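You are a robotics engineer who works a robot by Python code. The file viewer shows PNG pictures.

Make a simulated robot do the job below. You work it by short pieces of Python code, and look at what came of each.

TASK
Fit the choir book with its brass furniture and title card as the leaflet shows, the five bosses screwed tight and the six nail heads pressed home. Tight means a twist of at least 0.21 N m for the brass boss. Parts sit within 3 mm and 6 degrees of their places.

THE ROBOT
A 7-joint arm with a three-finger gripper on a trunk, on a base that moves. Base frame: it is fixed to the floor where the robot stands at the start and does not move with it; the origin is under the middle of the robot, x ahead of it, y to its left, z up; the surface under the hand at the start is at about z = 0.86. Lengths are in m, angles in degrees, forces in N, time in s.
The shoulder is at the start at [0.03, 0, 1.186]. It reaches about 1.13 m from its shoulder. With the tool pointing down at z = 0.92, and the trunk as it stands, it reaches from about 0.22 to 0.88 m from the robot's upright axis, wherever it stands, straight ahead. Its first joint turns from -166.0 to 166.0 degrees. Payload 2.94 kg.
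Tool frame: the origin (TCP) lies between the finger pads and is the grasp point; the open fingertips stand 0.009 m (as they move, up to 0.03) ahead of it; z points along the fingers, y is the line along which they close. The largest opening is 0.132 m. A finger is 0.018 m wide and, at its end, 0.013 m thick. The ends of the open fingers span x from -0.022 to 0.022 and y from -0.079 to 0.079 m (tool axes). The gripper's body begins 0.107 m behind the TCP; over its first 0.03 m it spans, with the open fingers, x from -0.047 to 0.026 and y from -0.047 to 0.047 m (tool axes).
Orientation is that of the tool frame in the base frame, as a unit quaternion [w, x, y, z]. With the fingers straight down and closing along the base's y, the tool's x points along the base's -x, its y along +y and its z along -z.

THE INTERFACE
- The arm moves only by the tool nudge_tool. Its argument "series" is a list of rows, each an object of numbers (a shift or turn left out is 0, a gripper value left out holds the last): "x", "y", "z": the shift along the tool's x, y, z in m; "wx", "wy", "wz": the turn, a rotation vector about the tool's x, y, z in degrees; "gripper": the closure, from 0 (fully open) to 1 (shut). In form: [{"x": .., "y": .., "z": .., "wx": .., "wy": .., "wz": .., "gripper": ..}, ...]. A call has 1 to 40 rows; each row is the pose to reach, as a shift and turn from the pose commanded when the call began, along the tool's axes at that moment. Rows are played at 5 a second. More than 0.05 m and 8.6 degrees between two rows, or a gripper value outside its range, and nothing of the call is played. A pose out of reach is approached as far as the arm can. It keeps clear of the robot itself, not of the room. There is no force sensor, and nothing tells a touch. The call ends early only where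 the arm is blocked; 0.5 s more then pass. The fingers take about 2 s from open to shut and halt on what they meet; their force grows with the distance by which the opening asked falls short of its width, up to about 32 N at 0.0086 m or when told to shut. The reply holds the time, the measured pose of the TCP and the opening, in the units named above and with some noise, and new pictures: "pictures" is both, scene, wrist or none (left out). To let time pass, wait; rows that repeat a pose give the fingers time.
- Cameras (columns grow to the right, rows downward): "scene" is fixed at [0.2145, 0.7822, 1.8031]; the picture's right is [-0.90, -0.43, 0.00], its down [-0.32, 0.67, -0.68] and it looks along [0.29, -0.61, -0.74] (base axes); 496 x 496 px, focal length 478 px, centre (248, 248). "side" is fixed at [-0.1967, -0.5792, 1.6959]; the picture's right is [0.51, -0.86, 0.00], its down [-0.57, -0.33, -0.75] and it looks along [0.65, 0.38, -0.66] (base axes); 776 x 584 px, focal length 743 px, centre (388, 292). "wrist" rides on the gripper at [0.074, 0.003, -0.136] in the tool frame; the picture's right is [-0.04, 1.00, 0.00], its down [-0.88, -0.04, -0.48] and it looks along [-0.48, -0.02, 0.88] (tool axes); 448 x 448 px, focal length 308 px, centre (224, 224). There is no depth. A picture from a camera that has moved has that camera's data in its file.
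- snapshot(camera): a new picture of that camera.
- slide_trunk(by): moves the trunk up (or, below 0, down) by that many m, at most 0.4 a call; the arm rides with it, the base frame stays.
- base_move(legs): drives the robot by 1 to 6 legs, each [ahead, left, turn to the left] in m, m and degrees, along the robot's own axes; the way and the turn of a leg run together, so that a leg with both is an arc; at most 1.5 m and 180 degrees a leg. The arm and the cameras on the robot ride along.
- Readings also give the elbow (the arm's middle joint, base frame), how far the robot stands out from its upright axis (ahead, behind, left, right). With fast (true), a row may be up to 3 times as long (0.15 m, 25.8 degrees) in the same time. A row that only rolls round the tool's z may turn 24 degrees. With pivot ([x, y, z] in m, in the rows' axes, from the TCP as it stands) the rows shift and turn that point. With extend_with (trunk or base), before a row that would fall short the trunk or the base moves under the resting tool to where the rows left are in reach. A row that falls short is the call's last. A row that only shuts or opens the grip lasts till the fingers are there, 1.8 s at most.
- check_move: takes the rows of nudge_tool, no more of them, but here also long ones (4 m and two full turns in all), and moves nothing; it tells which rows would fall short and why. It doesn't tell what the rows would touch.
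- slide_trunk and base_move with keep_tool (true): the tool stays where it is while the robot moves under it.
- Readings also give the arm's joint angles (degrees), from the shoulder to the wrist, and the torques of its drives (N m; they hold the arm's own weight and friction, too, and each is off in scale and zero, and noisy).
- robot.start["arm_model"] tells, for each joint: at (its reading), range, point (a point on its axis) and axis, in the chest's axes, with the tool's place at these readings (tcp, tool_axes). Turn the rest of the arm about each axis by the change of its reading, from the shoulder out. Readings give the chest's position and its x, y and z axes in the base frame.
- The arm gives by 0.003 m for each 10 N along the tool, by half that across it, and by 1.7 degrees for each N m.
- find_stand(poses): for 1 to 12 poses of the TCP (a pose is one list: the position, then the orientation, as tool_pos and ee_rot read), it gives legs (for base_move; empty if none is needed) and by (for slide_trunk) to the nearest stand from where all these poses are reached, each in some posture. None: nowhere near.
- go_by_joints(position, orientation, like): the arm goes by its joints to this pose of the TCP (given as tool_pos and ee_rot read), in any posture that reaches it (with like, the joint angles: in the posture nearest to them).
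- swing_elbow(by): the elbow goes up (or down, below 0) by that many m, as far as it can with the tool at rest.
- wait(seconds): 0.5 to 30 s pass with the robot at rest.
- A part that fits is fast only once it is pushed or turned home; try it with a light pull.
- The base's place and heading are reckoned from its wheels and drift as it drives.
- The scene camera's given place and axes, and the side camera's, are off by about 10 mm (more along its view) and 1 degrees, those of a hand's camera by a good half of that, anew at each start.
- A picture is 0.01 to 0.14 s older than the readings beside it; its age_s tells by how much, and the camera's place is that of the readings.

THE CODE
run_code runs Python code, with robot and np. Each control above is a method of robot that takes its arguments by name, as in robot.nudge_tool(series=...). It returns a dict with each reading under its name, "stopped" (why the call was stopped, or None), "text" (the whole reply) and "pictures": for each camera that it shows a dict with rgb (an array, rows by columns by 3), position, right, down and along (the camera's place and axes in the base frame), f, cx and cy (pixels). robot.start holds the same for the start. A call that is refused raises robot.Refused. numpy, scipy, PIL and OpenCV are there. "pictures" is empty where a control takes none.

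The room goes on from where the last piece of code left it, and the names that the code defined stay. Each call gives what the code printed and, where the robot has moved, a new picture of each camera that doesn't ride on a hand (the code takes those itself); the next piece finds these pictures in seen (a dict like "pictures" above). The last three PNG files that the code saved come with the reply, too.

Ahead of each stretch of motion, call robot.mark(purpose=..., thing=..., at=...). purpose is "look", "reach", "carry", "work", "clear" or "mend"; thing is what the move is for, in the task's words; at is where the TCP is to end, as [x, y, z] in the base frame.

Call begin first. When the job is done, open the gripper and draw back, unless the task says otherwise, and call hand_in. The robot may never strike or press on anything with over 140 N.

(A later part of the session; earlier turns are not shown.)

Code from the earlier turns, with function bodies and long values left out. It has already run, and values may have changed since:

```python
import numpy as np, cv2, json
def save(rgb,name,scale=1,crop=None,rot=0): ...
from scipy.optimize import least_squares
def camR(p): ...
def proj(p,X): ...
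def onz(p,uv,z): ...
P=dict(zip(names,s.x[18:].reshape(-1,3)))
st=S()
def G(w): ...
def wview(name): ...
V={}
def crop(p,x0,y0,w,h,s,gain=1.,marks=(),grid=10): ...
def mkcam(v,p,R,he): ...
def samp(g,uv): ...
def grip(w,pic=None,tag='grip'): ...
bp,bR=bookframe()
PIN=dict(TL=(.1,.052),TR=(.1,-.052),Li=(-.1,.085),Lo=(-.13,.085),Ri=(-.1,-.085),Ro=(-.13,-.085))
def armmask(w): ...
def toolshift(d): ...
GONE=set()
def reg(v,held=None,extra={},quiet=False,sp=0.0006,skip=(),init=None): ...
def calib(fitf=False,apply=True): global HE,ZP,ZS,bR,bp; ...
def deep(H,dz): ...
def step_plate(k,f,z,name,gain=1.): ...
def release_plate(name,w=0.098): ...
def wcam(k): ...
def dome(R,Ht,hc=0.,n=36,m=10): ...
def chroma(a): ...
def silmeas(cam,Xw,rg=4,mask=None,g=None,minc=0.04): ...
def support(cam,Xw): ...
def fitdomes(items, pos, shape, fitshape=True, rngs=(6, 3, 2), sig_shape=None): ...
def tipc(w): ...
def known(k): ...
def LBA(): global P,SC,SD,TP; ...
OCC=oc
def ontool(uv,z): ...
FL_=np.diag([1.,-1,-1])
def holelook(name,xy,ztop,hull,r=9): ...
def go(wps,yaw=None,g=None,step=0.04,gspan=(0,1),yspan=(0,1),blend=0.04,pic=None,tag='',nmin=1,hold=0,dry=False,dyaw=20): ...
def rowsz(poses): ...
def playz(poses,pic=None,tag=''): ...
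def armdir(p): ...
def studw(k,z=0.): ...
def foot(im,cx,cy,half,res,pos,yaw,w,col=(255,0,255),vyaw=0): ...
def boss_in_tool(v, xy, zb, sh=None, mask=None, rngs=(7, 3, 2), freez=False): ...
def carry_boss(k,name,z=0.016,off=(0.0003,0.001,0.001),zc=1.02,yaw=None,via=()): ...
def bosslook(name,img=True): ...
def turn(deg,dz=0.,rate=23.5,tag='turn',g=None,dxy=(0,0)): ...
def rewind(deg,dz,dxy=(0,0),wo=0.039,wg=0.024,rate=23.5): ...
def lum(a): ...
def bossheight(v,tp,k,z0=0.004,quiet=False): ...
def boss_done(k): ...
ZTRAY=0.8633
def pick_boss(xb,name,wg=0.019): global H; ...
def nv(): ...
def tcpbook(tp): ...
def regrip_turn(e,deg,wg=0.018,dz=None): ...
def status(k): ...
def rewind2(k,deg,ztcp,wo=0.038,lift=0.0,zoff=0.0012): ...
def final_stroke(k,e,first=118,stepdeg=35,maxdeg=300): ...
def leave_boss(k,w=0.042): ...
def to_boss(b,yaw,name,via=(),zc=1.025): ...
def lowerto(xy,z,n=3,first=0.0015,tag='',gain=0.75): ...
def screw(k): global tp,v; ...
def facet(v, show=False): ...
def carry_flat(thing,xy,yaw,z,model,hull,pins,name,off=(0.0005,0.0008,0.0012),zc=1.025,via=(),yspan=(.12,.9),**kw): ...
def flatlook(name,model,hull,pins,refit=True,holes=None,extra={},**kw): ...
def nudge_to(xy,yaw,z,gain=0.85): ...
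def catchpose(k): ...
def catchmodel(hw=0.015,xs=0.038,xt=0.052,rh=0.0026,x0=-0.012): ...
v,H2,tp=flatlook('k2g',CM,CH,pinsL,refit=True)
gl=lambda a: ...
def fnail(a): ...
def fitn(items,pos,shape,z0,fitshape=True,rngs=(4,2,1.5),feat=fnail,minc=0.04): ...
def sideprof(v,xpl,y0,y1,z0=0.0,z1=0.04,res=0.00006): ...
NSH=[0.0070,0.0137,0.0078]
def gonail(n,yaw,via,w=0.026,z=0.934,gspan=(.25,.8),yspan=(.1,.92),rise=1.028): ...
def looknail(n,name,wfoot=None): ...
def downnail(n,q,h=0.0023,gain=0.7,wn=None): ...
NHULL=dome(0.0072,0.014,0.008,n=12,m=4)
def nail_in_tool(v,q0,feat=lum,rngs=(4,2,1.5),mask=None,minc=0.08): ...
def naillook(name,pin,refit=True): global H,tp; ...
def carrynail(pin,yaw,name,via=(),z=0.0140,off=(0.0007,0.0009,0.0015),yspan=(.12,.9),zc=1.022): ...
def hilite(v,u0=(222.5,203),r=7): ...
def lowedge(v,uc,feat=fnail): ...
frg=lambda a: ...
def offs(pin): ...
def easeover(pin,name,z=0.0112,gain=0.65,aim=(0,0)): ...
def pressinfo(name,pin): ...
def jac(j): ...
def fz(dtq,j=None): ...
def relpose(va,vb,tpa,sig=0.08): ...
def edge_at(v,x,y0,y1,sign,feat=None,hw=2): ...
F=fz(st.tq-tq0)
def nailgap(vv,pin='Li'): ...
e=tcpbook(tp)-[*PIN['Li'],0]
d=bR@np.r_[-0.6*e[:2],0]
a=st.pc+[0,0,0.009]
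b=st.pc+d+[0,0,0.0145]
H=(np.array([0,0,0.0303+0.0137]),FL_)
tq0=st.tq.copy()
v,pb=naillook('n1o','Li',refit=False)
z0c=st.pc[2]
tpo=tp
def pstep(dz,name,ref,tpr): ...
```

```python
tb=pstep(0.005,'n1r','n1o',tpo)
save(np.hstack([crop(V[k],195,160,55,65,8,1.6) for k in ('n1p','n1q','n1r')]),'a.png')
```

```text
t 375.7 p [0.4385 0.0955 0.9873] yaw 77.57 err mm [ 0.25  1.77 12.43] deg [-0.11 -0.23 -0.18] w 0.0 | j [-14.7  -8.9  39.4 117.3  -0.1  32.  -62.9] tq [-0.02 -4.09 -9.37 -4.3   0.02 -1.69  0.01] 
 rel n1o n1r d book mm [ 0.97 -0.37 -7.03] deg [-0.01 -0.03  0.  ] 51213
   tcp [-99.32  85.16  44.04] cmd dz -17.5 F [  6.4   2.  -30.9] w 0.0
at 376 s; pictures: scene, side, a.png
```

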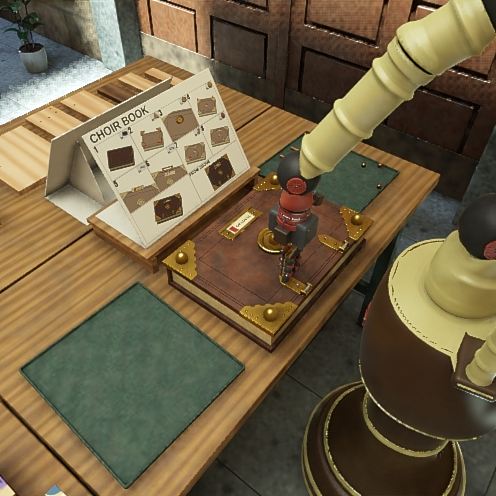

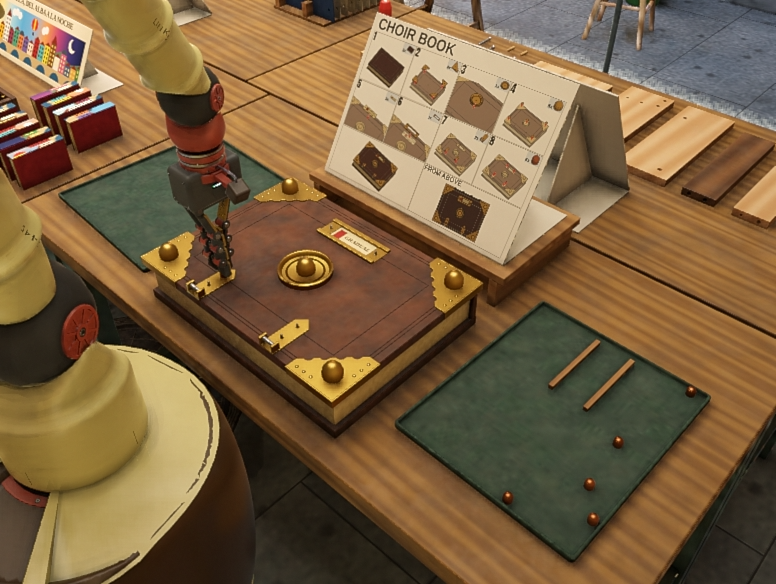

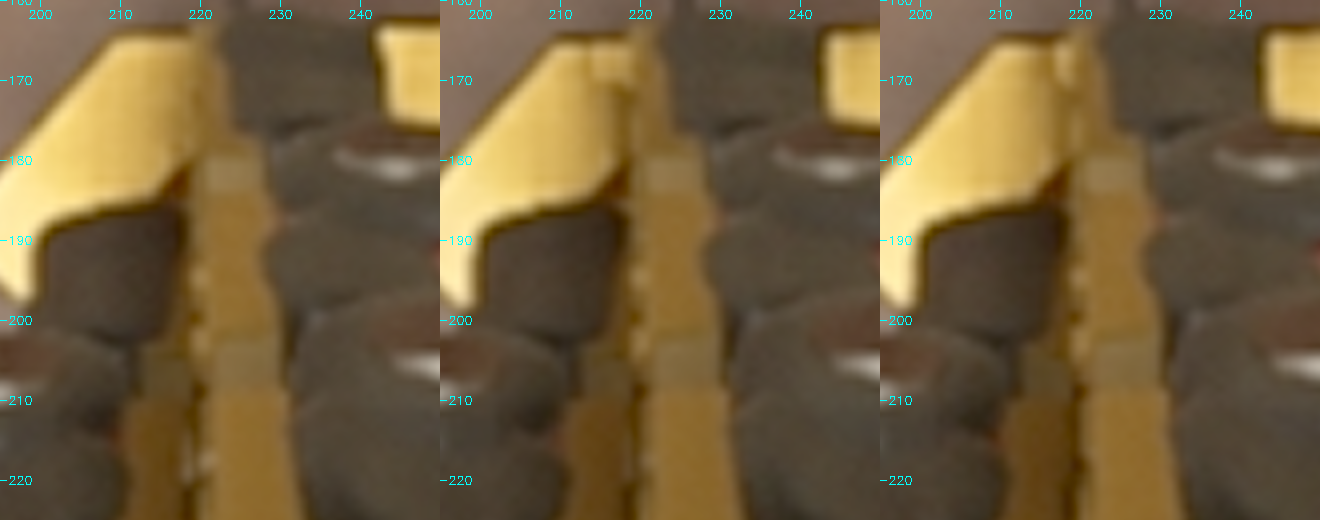

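```python
b=st.pc.copy();b[2]=z0c-0.002
c_=b+bR@np.array([0.0002,-0.0002,0]);c_[2]=z0c-0.0135
playz([((st.pc+b)/2,st.yaw,None),(b,st.yaw,None),(b,st.yaw,G(0.021)),((b+c_)/2,st.yaw,None),(c_,st.yaw,None)])
H=(np.array([0,0.0005,0.0346]),FL_)
v,pb=naillook('n1s','Li',refit=False);nailgap(V['n1n']);nailgap(v)
save(np.hstack([crop(V[k],195,160,55,65,8,1.6) for k in ('n1n','n1s')]),'a.png')
```

```text
t 377.8 p [0.4388 0.0948 0.9801] yaw 77.66 err mm [0.4  1.31 1.23] deg [-0.14  0.18 -0.09] w 0.0208 | j [-14.9  -8.7  39.8 117.4  -0.2  31.4 -62.7] tq [  1.24 -12.38 -21.12  -6.81   0.02   0.04  -0.11] 
 reg n1s n 184 med 0.19 {} -prior [ 0.51 -0.32 -0.3 ] [-0.   -0.01 -0.01] sd [0.1  0.32 0.27] -cmd [0.79 1.23 1.77]
nail base - pin (book) mm [0.16 0.7  2.85]
n1n low 214.61 far 218.82 gap 4.21 far y 99.82 z if on axis 3.05 tcp [-100.37   83.68   35.79]
n1s low 209.29 far 214.74 gap 5.45 far y 99.77 z if on axis 1.90 tcp [-99.31  85.81  37.45]
at 378 s; pictures: scene, side, b.png, a.png
```

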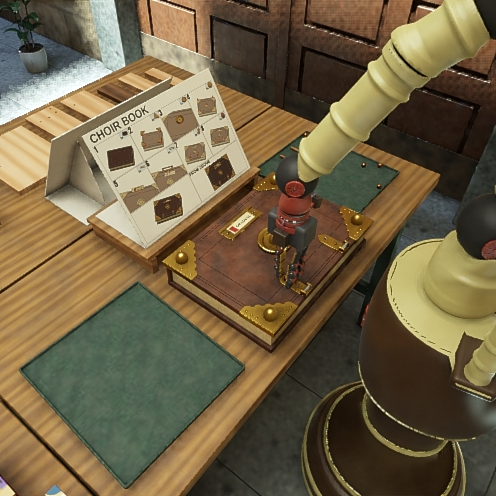

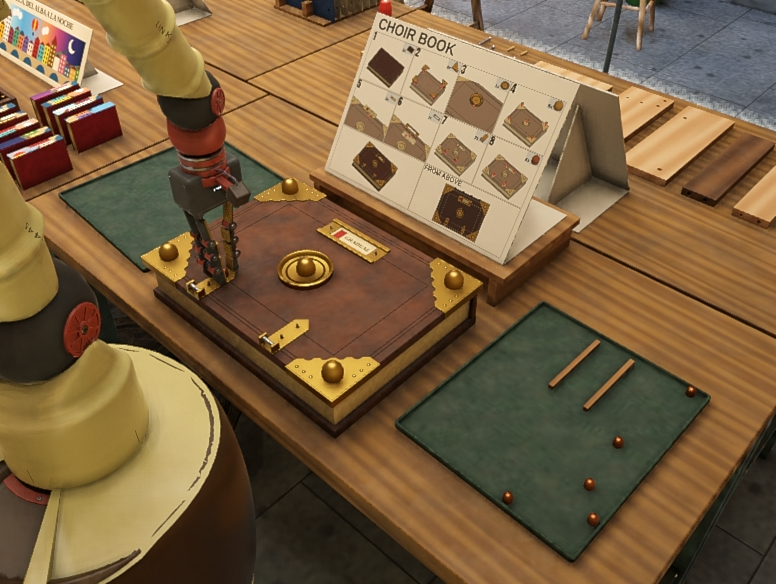

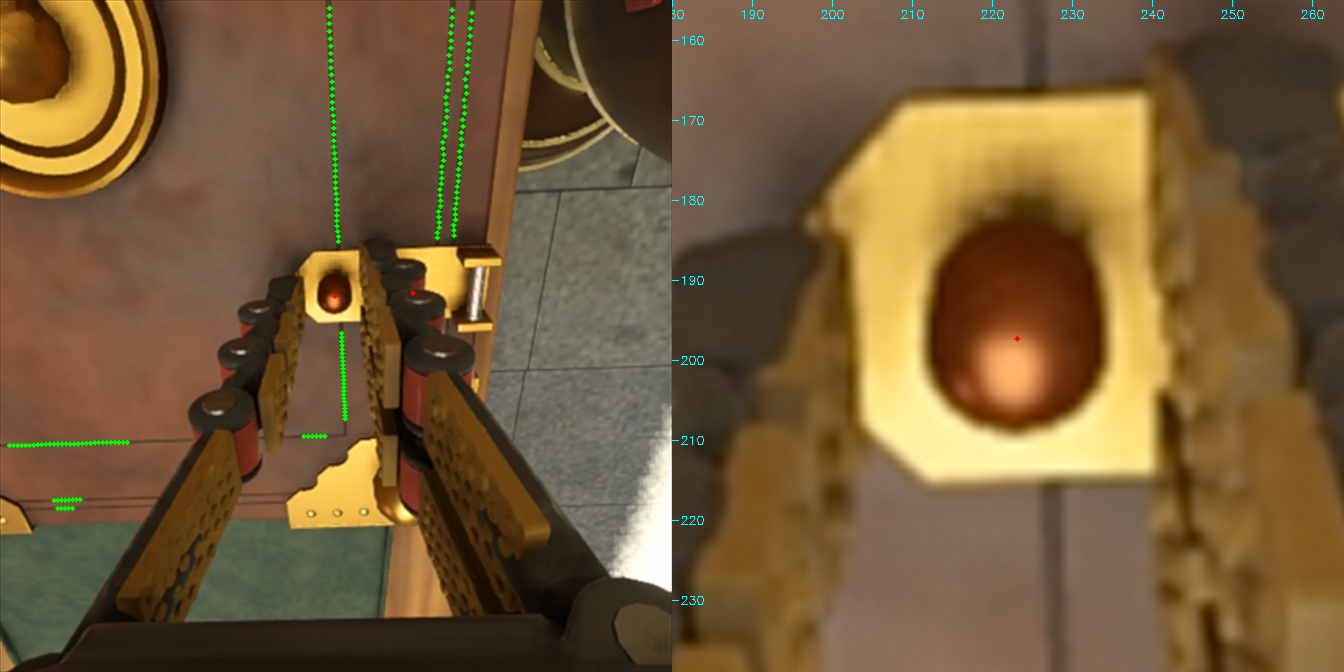

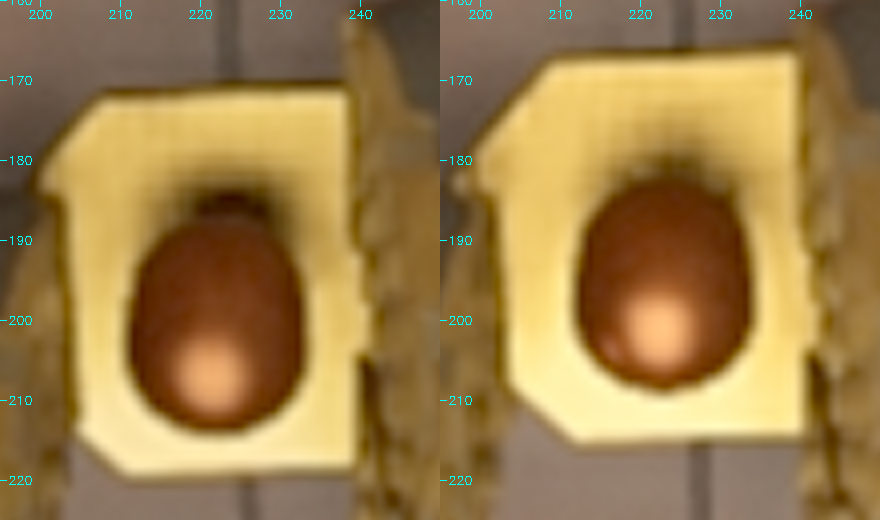

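```python
grip(0.0122)
tq0=st.tq.copy();v=wview('n1t');nailgap(v)
go([st.pc+[0,0,0.004]],step=0.003)
v=wview('n1u');nailgap(v);print('F',fz(st.tq-tq0))
save(np.hstack([crop(V[k],195,160,55,65,8,1.6) for k in ('n1s','n1t','n1u')]),'a.png')
```

```text
grip t 378.5 p [0.4385 0.0946 0.9803] yaw 77.66 err mm [0.1  1.11 1.43] deg [-0.3   0.2  -0.09] w 0.013 | j [-14.9  -8.6  39.8 117.4  -0.3  31.5 -62.6] tq [  0.9  -12.05 -21.04  -7.28   0.     0.15  -0.07] 
n1t low 217.75 far 223.76 gap 6.01 far y 105.91 z if on axis 9.95 tcp [-99.59  85.61  37.63]
 t 379.4 p [0.4374 0.0944 0.9848] yaw 77.66 err mm [-1.    0.91  1.93] deg [-0.16  0.02 -0.09] w 0.0121 | j [-14.8  -9.2  39.4 117.7  -0.4  31.9 -62.6] tq [  0.21 -11.32 -20.59  -6.87   0.02   0.66  -0.01] 
n1u low 207.62 far 213.30 gap 5.67 far y 99.84 z if on axis 1.63 tcp [-100.14   84.72   41.82]
F [-1.2197 -0.041   0.268 ]
at 379 s; pictures: scene, side, a.png
```

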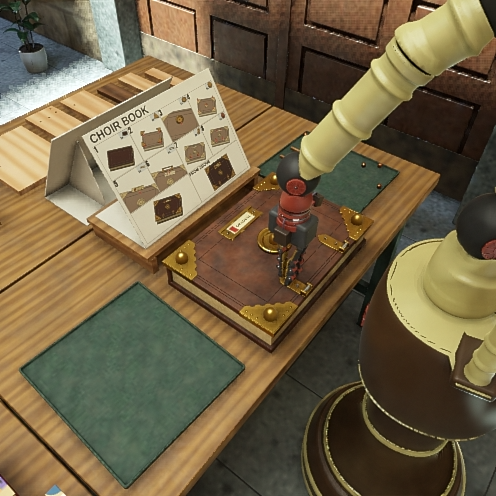

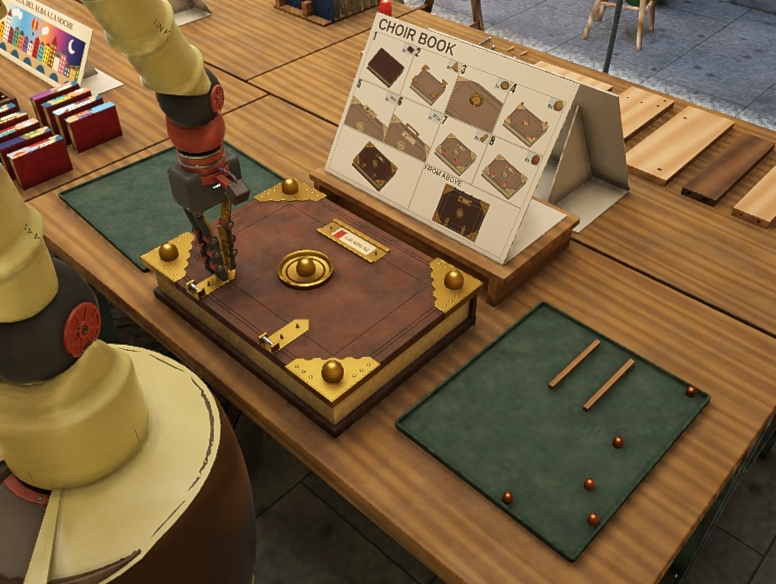

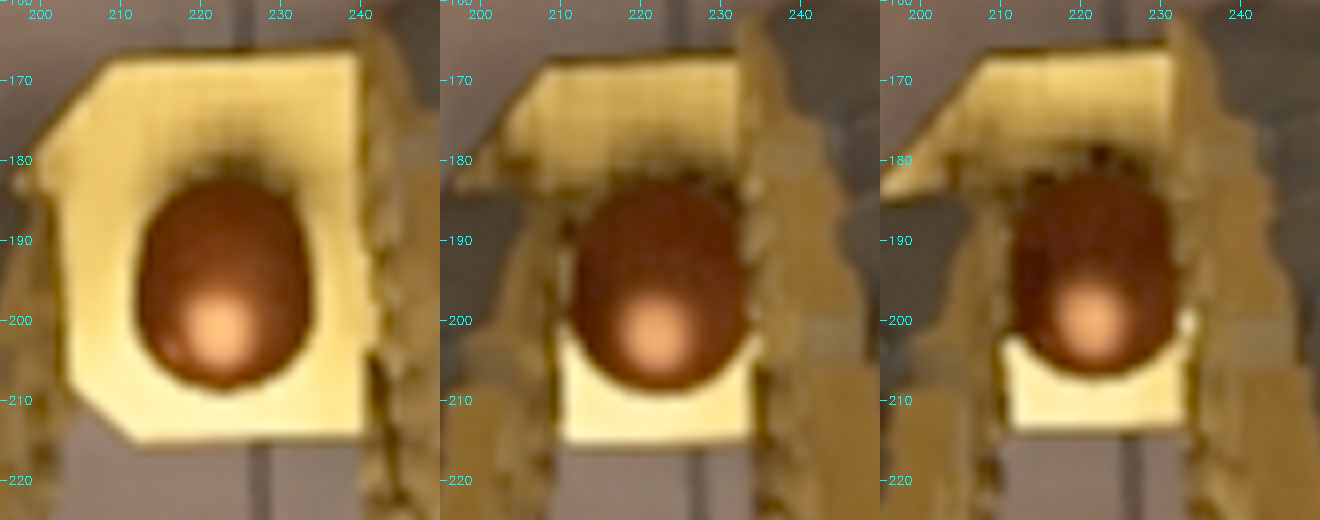

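```python
GONE.add('pLi');OCC.append(NHULL+[*PIN['Li'],0.0024])
v,q=gonail('n6',77.75,[np.r_[0.38,-0.30,1.022]],w=0.022,gspan=(.08,.5),z=0.930)
save(crop(v,0,0,448,448,2,1.3,grid=0),'b.png')
```

```text
t 383.5 p [ 0.3453 -0.437   0.9332] yaw 77.98 err mm [-0.14  1.09  3.2 ] deg [0.   0.   0.23] w 0.0223 | j [  58.9   11.9   37.5   96.7    0.1   33.7 -136.9] tq [  1.05 -20.   -24.67  -7.31  -0.02   0.09  -0.11] 
 nails n 36 med 0.20 shape [ 7.  13.7  7.8]
nail [ 0.346  -0.4368] in tool [-1.71 -0.66 69.15] tips above tray 36.7
at 383 s; pictures: scene, side, a.png, b.png
```

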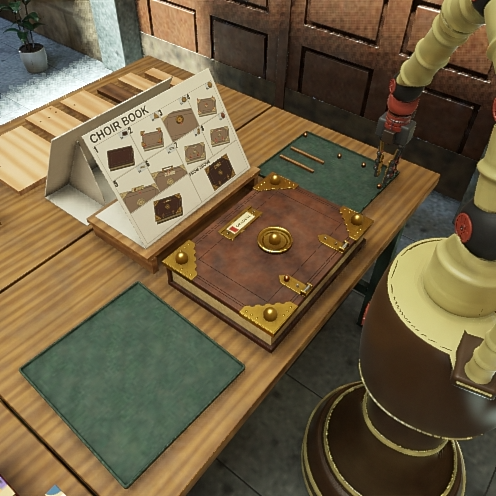

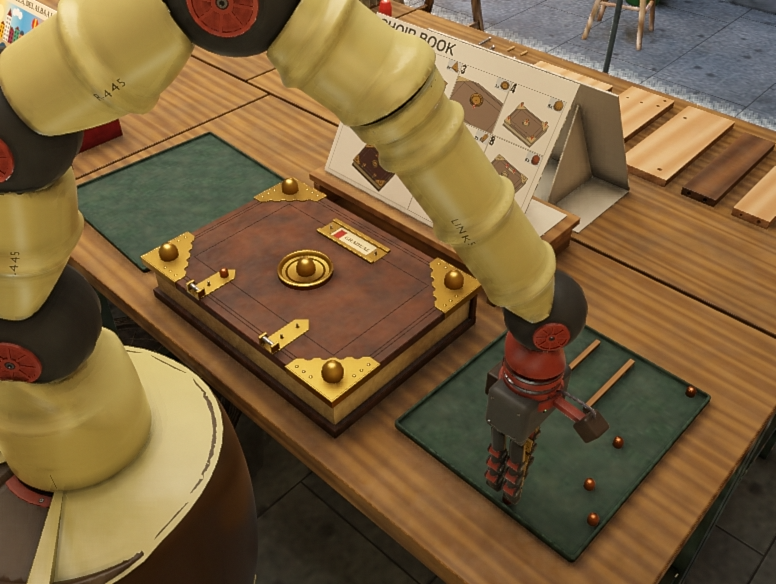

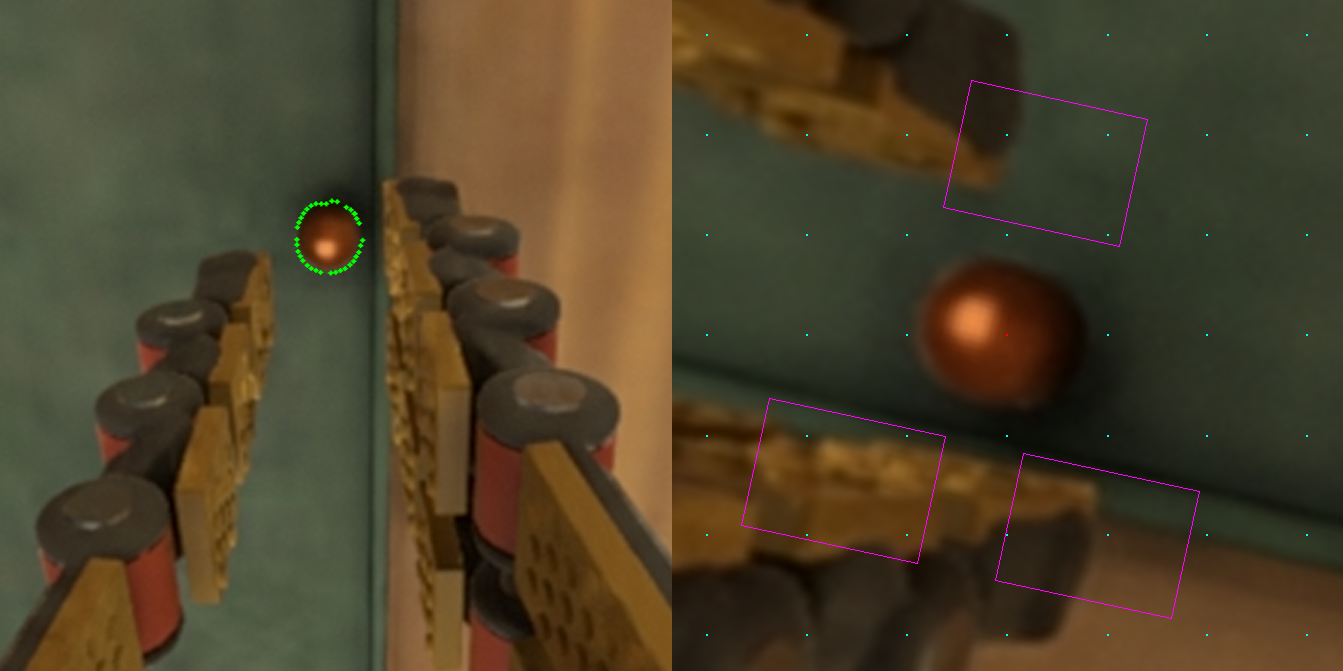

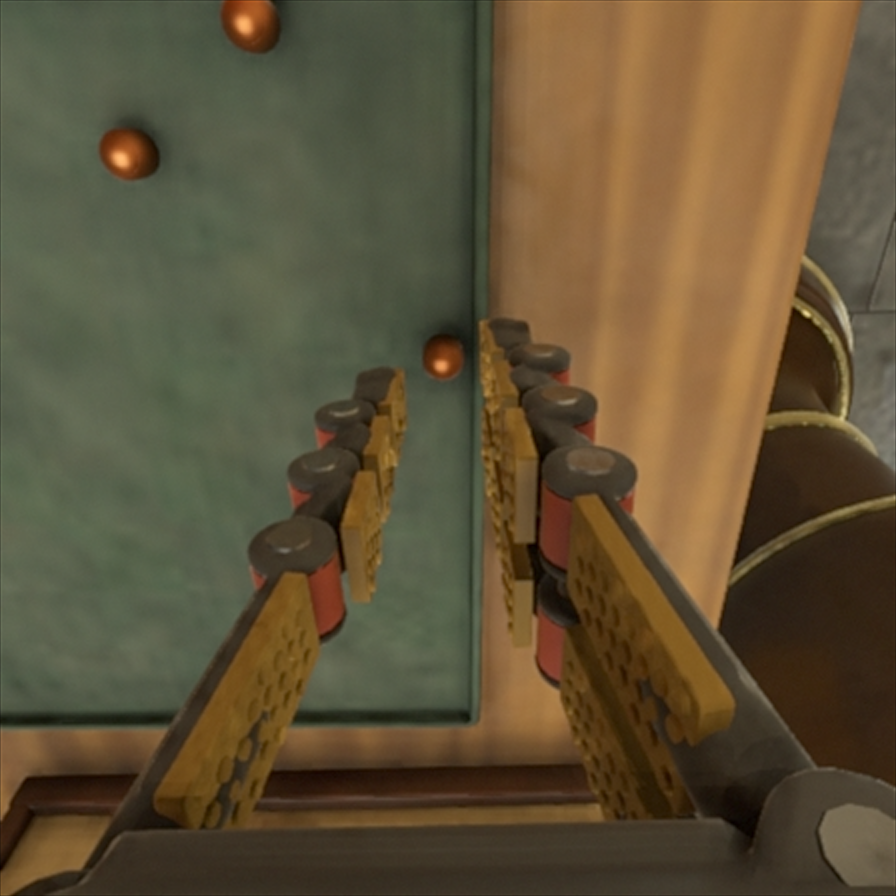

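```python
ims=[]
for k,x0,y0 in (('n1b',140,275),('n1a',213,235),('n6a',20,345),('k2b',390,260)):
    ims.append(crop(V[k],x0,y0,30,36,11,1.8,grid=5))
save(np.hstack(ims),'a.png')
for k,x,y0,y1 in (('n1b',224,278,300),('n1a',224,240,262),('n6a',35,350,370),('k2b',410,266,286)):
    a=np.asarray(V[k]['rgb']).astype(float);print(k,[(y,int(a[y,x-4:x+5,1].mean()),int(a[y,x-4:x+5,0].mean())) for y in range(y0,y1)])
```

```text
n1b [(278, 45, 38), (279, 37, 32), (280, 31, 26), (281, 29, 25), (282, 25, 21), (283, 20, 17), (284, 21, 18), (285, 22, 19), (286, 26, 22), (287, 40, 33), (288, 53, 45), (289, 62, 54), (290, 66, 65), (291, 75, 88), (292, 89, 117), (293, 90, 126), (294, 89, 128), (295, 90, 128), (296, 89, 128), (297, 90, 129), (298, 92, 132), (299, 94, 134)]
n1a [(240, 65, 56), (241, 62, 53), (242, 58, 50), (243, 54, 47), (244, 48, 42), (245, 41, 35), (246, 33, 27), (247, 29, 24), (248, 25, 21), (249, 21, 18), (250, 22, 18), (251, 29, 24), (252, 47, 40), (253, 60, 52), (254, 66, 61), (255, 68, 73), (256, 76, 94), (257, 81, 110), (258, 83, 117), (259, 84, 119), (260, 84, 120), (261, 87, 125)]
n6a [(350, 66, 58), (351, 64, 56), (352, 63, 55), (353, 62, 54), (354, 60, 52), (355, 53, 46), (356, 41, 35), (357, 30, 26), (358, 23, 19), (359, 21, 17), (360, 21, 18), (361, 20, 16), (362, 36, 32), (363, 56, 54), (364, 67, 75), (365, 71, 93), (366, 69, 99), (367, 66, 99), (368, 63, 97), (369, 61, 94)]
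k2b [(266, 54, 47), (267, 49, 42), (268, 42, 36), (269, 36, 30), (270, 30, 25), (271, 25, 21), (272, 25, 21), (273, 28, 23), (274, 38, 31), (275, 52, 44), (276, 62, 53), (277, 67, 60), (278, 66, 68), (279, 74, 93), (280, 97, 132), (281, 101, 146), (282, 100, 148), (283, 100, 149), (284, 102, 151), (285, 104, 153)]
at 383 s; pictures: a.png
```

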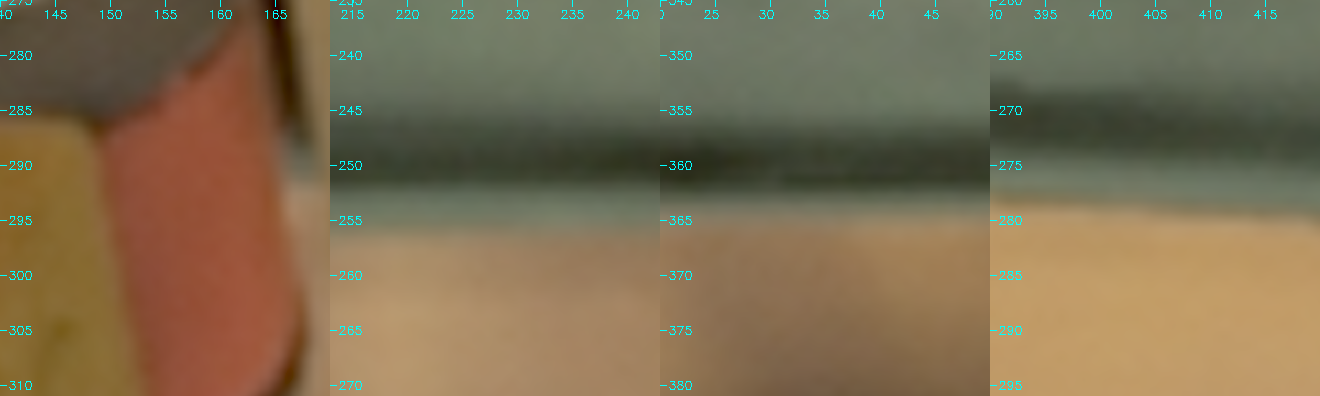

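```python
print({k:np.round(P[k],4) for k in P if k.startswith('tR')})
def rimpts(k,A,B,inside,z=0.868):
    vv=V[k];c=wcam(k);t=(B-A)/np.linalg.norm(B-A);nrm=np.array([t[1],-t[0]]);nrm*=np.sign(nrm@(A-inside))
    if (c['position'][:2]-A)@nrm>0: return None
    g=np.ascontiguousarray(fnail(vv['rgb']),np.float32);a=np.asarray(vv['rgb']).astype(np.float32);g=np.ascontiguousarray(a[...,0]-a[...,1]);m=armmask(vv['w']);out=[]
    for s in np.linspace(0.05,0.95,60):
        X=np.r_[A+s*(B-A),z];dep=((X-c['position'])@camR(c))[2]
        if dep<0.08 or dep>0.36: continue
        u=proj(c,X);n=proj(c,X+np.r_[nrm*1e-3,0])-u;tt=proj(c,X+np.r_[t*1e-3,0])-u;tt/=np.linalg.norm(tt);n=n-(n@tt)*tt;n/=np.linalg.norm(n)
        ss=np.arange(-8,8,.1);U=u+ss[:,None]*n
        if (U<3).any() or (U>444).any() or m[U[:,1].astype(int),U[:,0].astype(int)].any(): continue
        d=samp(g,U+0.8*n)-samp(g,U-0.8*n);i=d.argmax()
        if d[i]>8 and 0<i<len(ss)-1: out.append(U[i])
    return (c,np.array(out)) if len(out)>4 else None
ctr=np.mean([P[k][:2] for k in('tRfl','tRfr','tRnl','tRnr')],0);RIM={}
for nm,(a_,b_) in dict(left=('tRnl','tRfl'),near=('tRnl','tRnr'),far=('tRfl','tRfr'),right=('tRnr','tRfr')).items():
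    A,B=P[a_][:2],P[b_][:2];t=(B-A)/np.linalg.norm(B-A);nrm=np.array([t[1],-t[0]]);nrm*=np.sign(nrm@(A-ctr));rows=[]
    for k in V:
        try: r_=rimpts(k,A,B,ctr)
        except Exception: continue
        if r_ is None: continue
        c,U=r_;W=np.array([onz(c,u,0.868) for u in U]);off=(W[:,:2]-A)@nrm;sl=((W[:,:2]-c['position'][:2])@nrm)/(c['position'][2]-0.868);al=(W[:,:2]-A)@t
        rows.append((k,np.median(off),np.median(sl),np.median(al),len(U)))
    if len(rows)>3:
        M=np.array([[1,r[2],r[3]] for r in rows]);y=np.array([r[1] for r in rows]);so=least_squares(lambda x:(M@x-y)/0.0006,np.zeros(3),loss='soft_l1',x_scale=1e-3)
        RIM[nm]=(A,t,nrm,so.x)
        print(nm,len(rows),'slopes',np.round([M[:,1].min(),M[:,1].max()],2),'off',so.x[0]*1000,'top above tray mm %.1f'%((0.868+so.x[1]-ZTRAY)*1000),'rms',np.std(M@so.x-y)*1000)
```

```text
{'tRfl': array([ 0.7247, -0.3326,  0.8637]), 'tRfr': array([ 0.6544, -0.6228,  0.8665]), 'tRnl': array([ 0.3769, -0.2492,  0.8661]), 'tRnr': array([ 0.3095, -0.5388,  0.866 ])}
left 7 slopes [0.23 1.32] off -0.06982308741561391 top above tray mm 5.5 rms 0.2625768526069082
near 10 slopes [0.06 1.18] off 0.945705637115095 top above tray mm 6.2 rms 0.3861845896087321
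far 17 slopes [0.21 1.38] off 1.0431020009110612 top above tray mm 4.3 rms 0.3230418854072684
right 11 slopes [0.23 1.33] off -0.6317628961570523 top above tray mm 6.5 rms 0.6806561963780136
at 383 s; pictures: none, as the robot has not moved
```

```python
tq0=st.tq.copy()
v,q=downnail('n6',q,h=0.0074,gain=0.6);print(fz(st.tq-tq0))
```

```text
d [  0.9    0.85 -30.02]
 t 384.4 p [ 0.3459 -0.4364  0.9005] yaw 77.98 err mm [-0.44  0.84  0.52] deg [0.   0.   0.23] w 0.0223 | j [  58.7   14.6   39.    95.7    0.1   30.5 -136.7] tq [  0.42 -20.68 -24.25  -6.74  -0.08   0.04   0.  ] 
 nails n 35 med 0.13 shape [ 7.  13.7  7.8]
nail [ 0.3458 -0.4365] in tool [-0.47  0.1  38.06] tips above tray 5.6
[-0.3606  0.3595  0.1276]
at 384 s; pictures: scene, side, a.png
```

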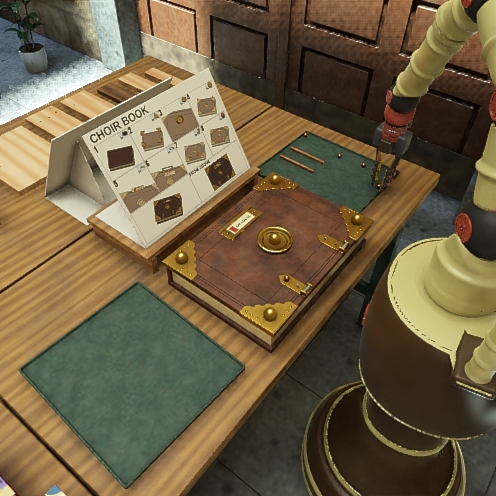

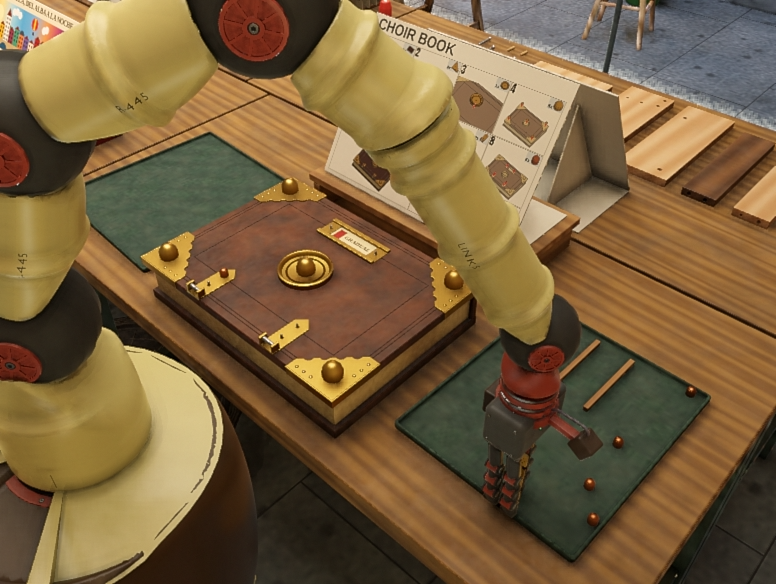

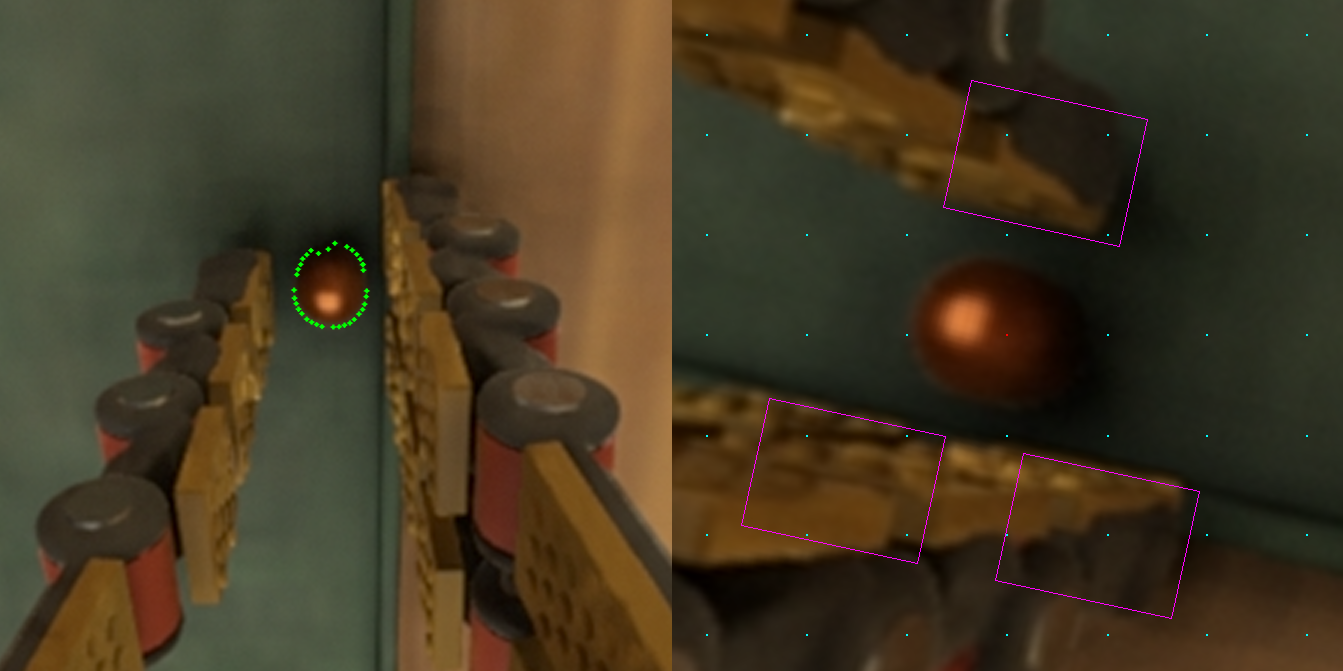

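```python
tq0=st.tq.copy();q6=q.copy();hl6=hilite(v,(222.5,201))
t=st.pc+[0,0,-0.0009]
playz([(st.pc,st.yaw,G(0.016)),(t,st.yaw,None),(t,st.yaw,G(0.005))],tag='grip');print(fz(st.tq-tq0))
v,q=looknail('n6','n6c');print(hl6,hilite(v,(222.5,201)))
save(np.hstack([crop(V[k],195,160,55,65,8,1.6) for k in ('n6b','n6c')]),'b.png')
```

```text
grip t 386.2 p [ 0.3465 -0.4376  0.905 ] yaw 77.98 err mm [ 0.16 -0.36  5.92] deg [0.09 0.07 0.23] w 0.0034 | j [  58.7   14.6   38.7   95.5    0.1   31.1 -136.7] tq [  2.06 -16.86 -20.87  -5.8   -0.17   0.03  -0.08] 
[-0.4379 -1.1565 -7.5214]
numpy/_core/fromnumeric.py:3860: RuntimeWarning: Mean of empty slice.
  return _methods._mean(a, axis=axis, dtype=dtype,
numpy/_core/_methods.py:144: RuntimeWarning: invalid value encountered in scalar divide
  ret = ret.dtype.type(ret / rcount)
 nails n 0 med nan shape [ 7.  13.7  7.8]
nail [ 0.3458 -0.4365] in tool [-1.26  0.7  41.75] tips above tray 11.0
[221.5342 200.8451] [223.4079 199.6767]
at 386 s; pictures: scene, side, a.png, b.png
```

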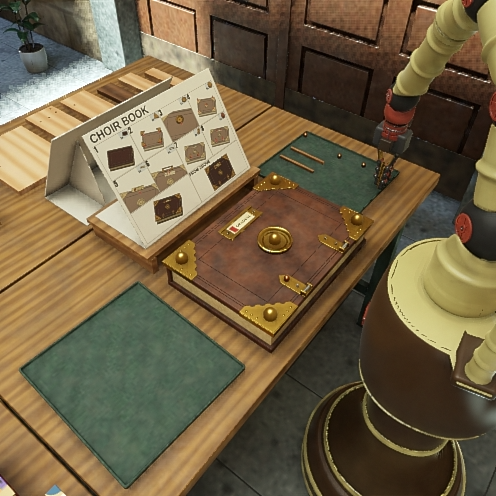

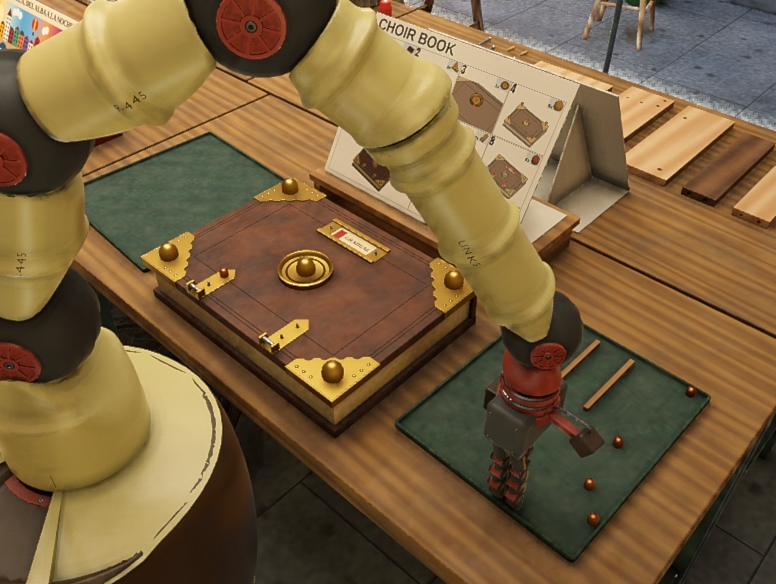

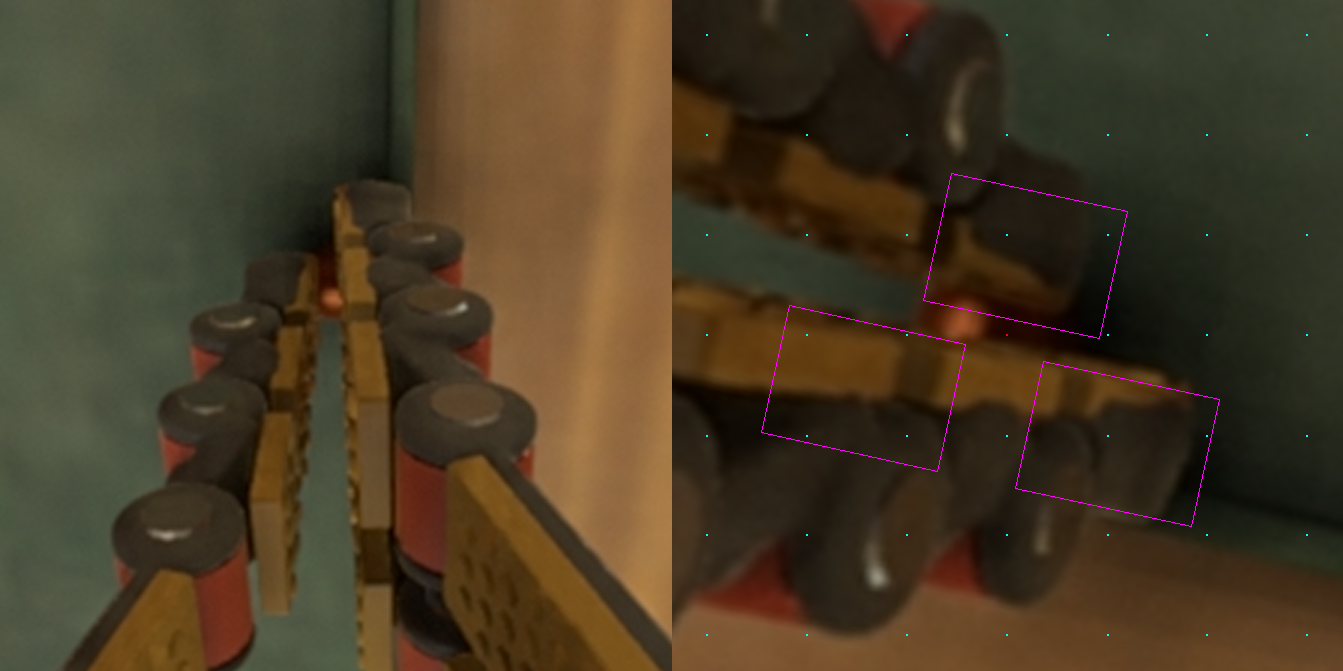

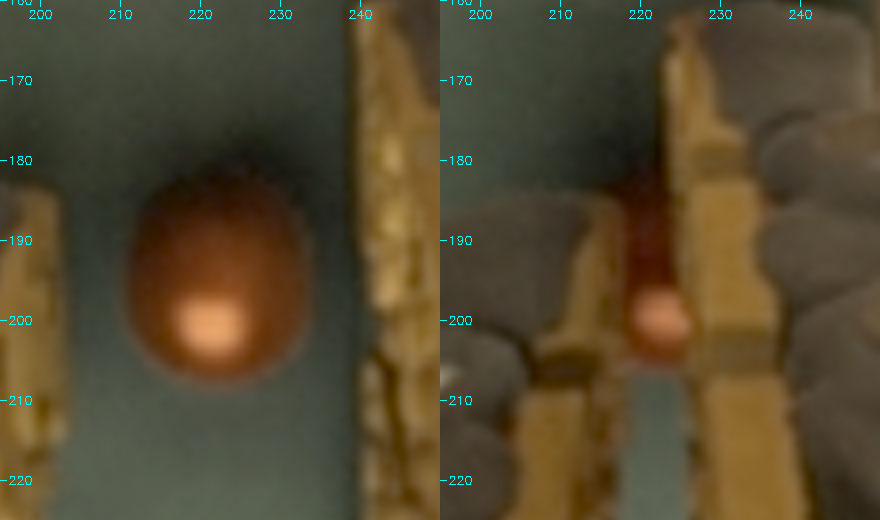

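```python
robot.mark(purpose='mend',thing='nail head',at=[float(x) for x in toolshift([0,-0.014,0.003])])
t=st.pc+[0,0,0.0013]
playz([(t,st.yaw,None),(t,st.yaw,G(0.0155))],tag='open');print(fz(st.tq-tq0))
v,q=looknail('n6','n6d');print(hl6,hilite(v,(222.5,201)))
save(np.hstack([crop(V[k],195,160,55,65,8,1.6) for k in ('n6b','n6d')]),'b.png')
```

```text
open t 387.3 p [ 0.3474 -0.4375  0.9039] yaw 77.98 err mm [ 1.06 -0.26  3.52] deg [0.09 0.07 0.23] w 0.0148 | j [  58.7   14.6   38.7   95.5    0.1   31.1 -136.8] tq [  0.69 -18.17 -22.14  -6.2   -0.12  -0.04   0.02] 
[ 0.1252 -0.7508 -5.0332]
 nails n 19 med 0.23 shape [ 7.  13.7  7.8]
nail [ 0.3456 -0.4359] in tool [-1.37  1.07 41.01] tips above tray 9.1
[221.5342 200.8451] [222.7517 200.0874]
at 387 s; pictures: scene, side, a.png, b.png
```

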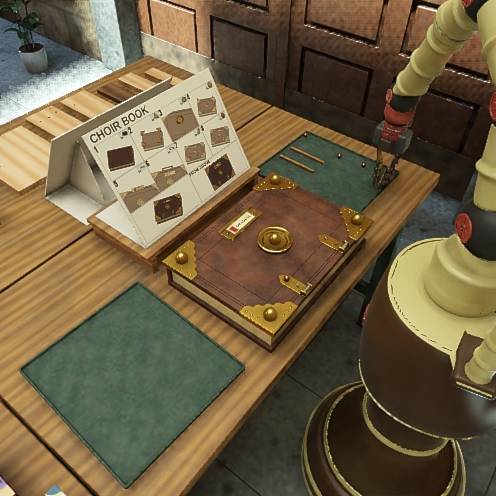

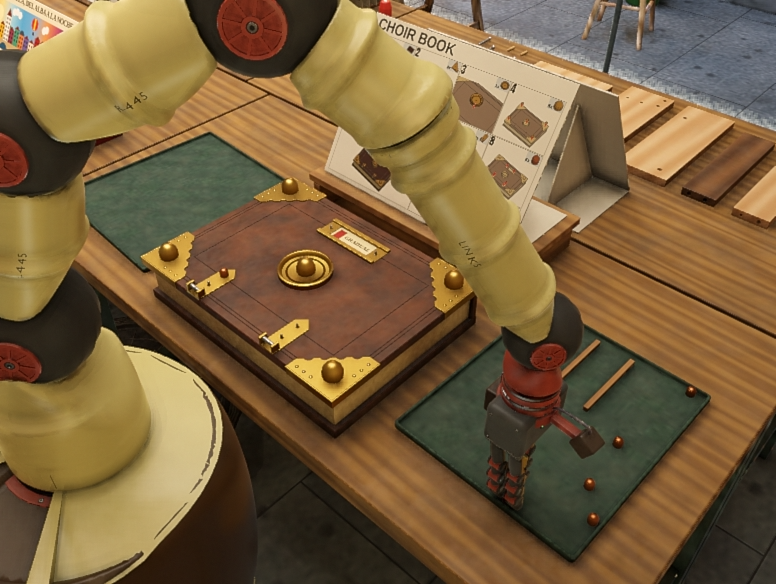

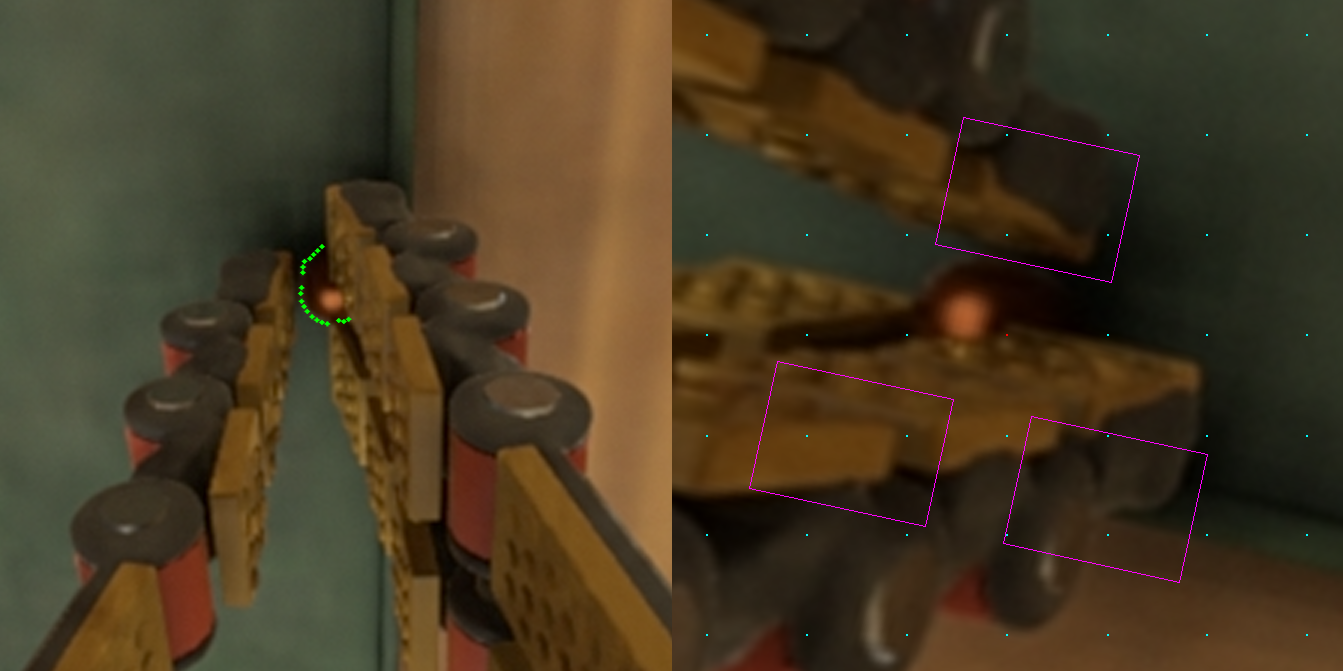

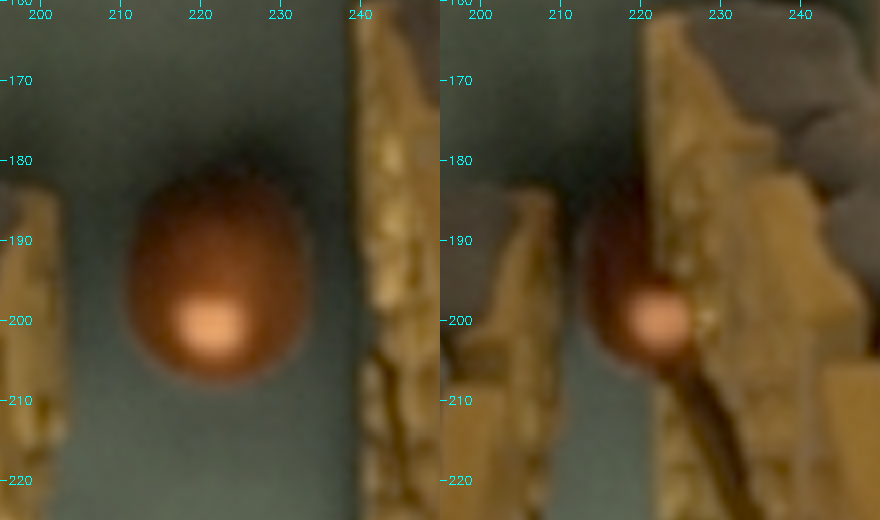

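```python
p0_=st.pc.copy()
playz([(p0_,st.yaw,G(0.008)),(p0_+[0,0,0.002],st.yaw,None),(p0_+[0,0,0.0045],st.yaw,None),(p0_+[0,0,0.0075],st.yaw,None),(p0_+[0,0,0.0075],st.yaw,G(0.0165))],tag='free');print(fz(st.tq-tq0))
v,q=looknail('n6','n6e')
save(np.hstack([crop(V[k],195,160,55,65,8,1.6) for k in ('n6b','n6e')]),'b.png')
```

```text
free t 389.5 p [ 0.3464 -0.4387  0.9077] yaw 77.98 err mm [ 0.06 -1.46 -0.18] deg [-0.16  0.02  0.23] w 0.0166 | j [  58.7   14.    38.6   95.9    0.    31.2 -136.6] tq [  0.92 -20.7  -24.76  -6.85  -0.02   0.04  -0.03] 
[0.1519 0.063  0.5641]
 nails n 27 med 0.17 shape [ 7.  13.7  7.8]
nail [ 0.3455 -0.4371] in tool [-0.94  1.64 44.52] tips above tray 12.5
at 389 s; pictures: scene, side, a.png, b.png
```

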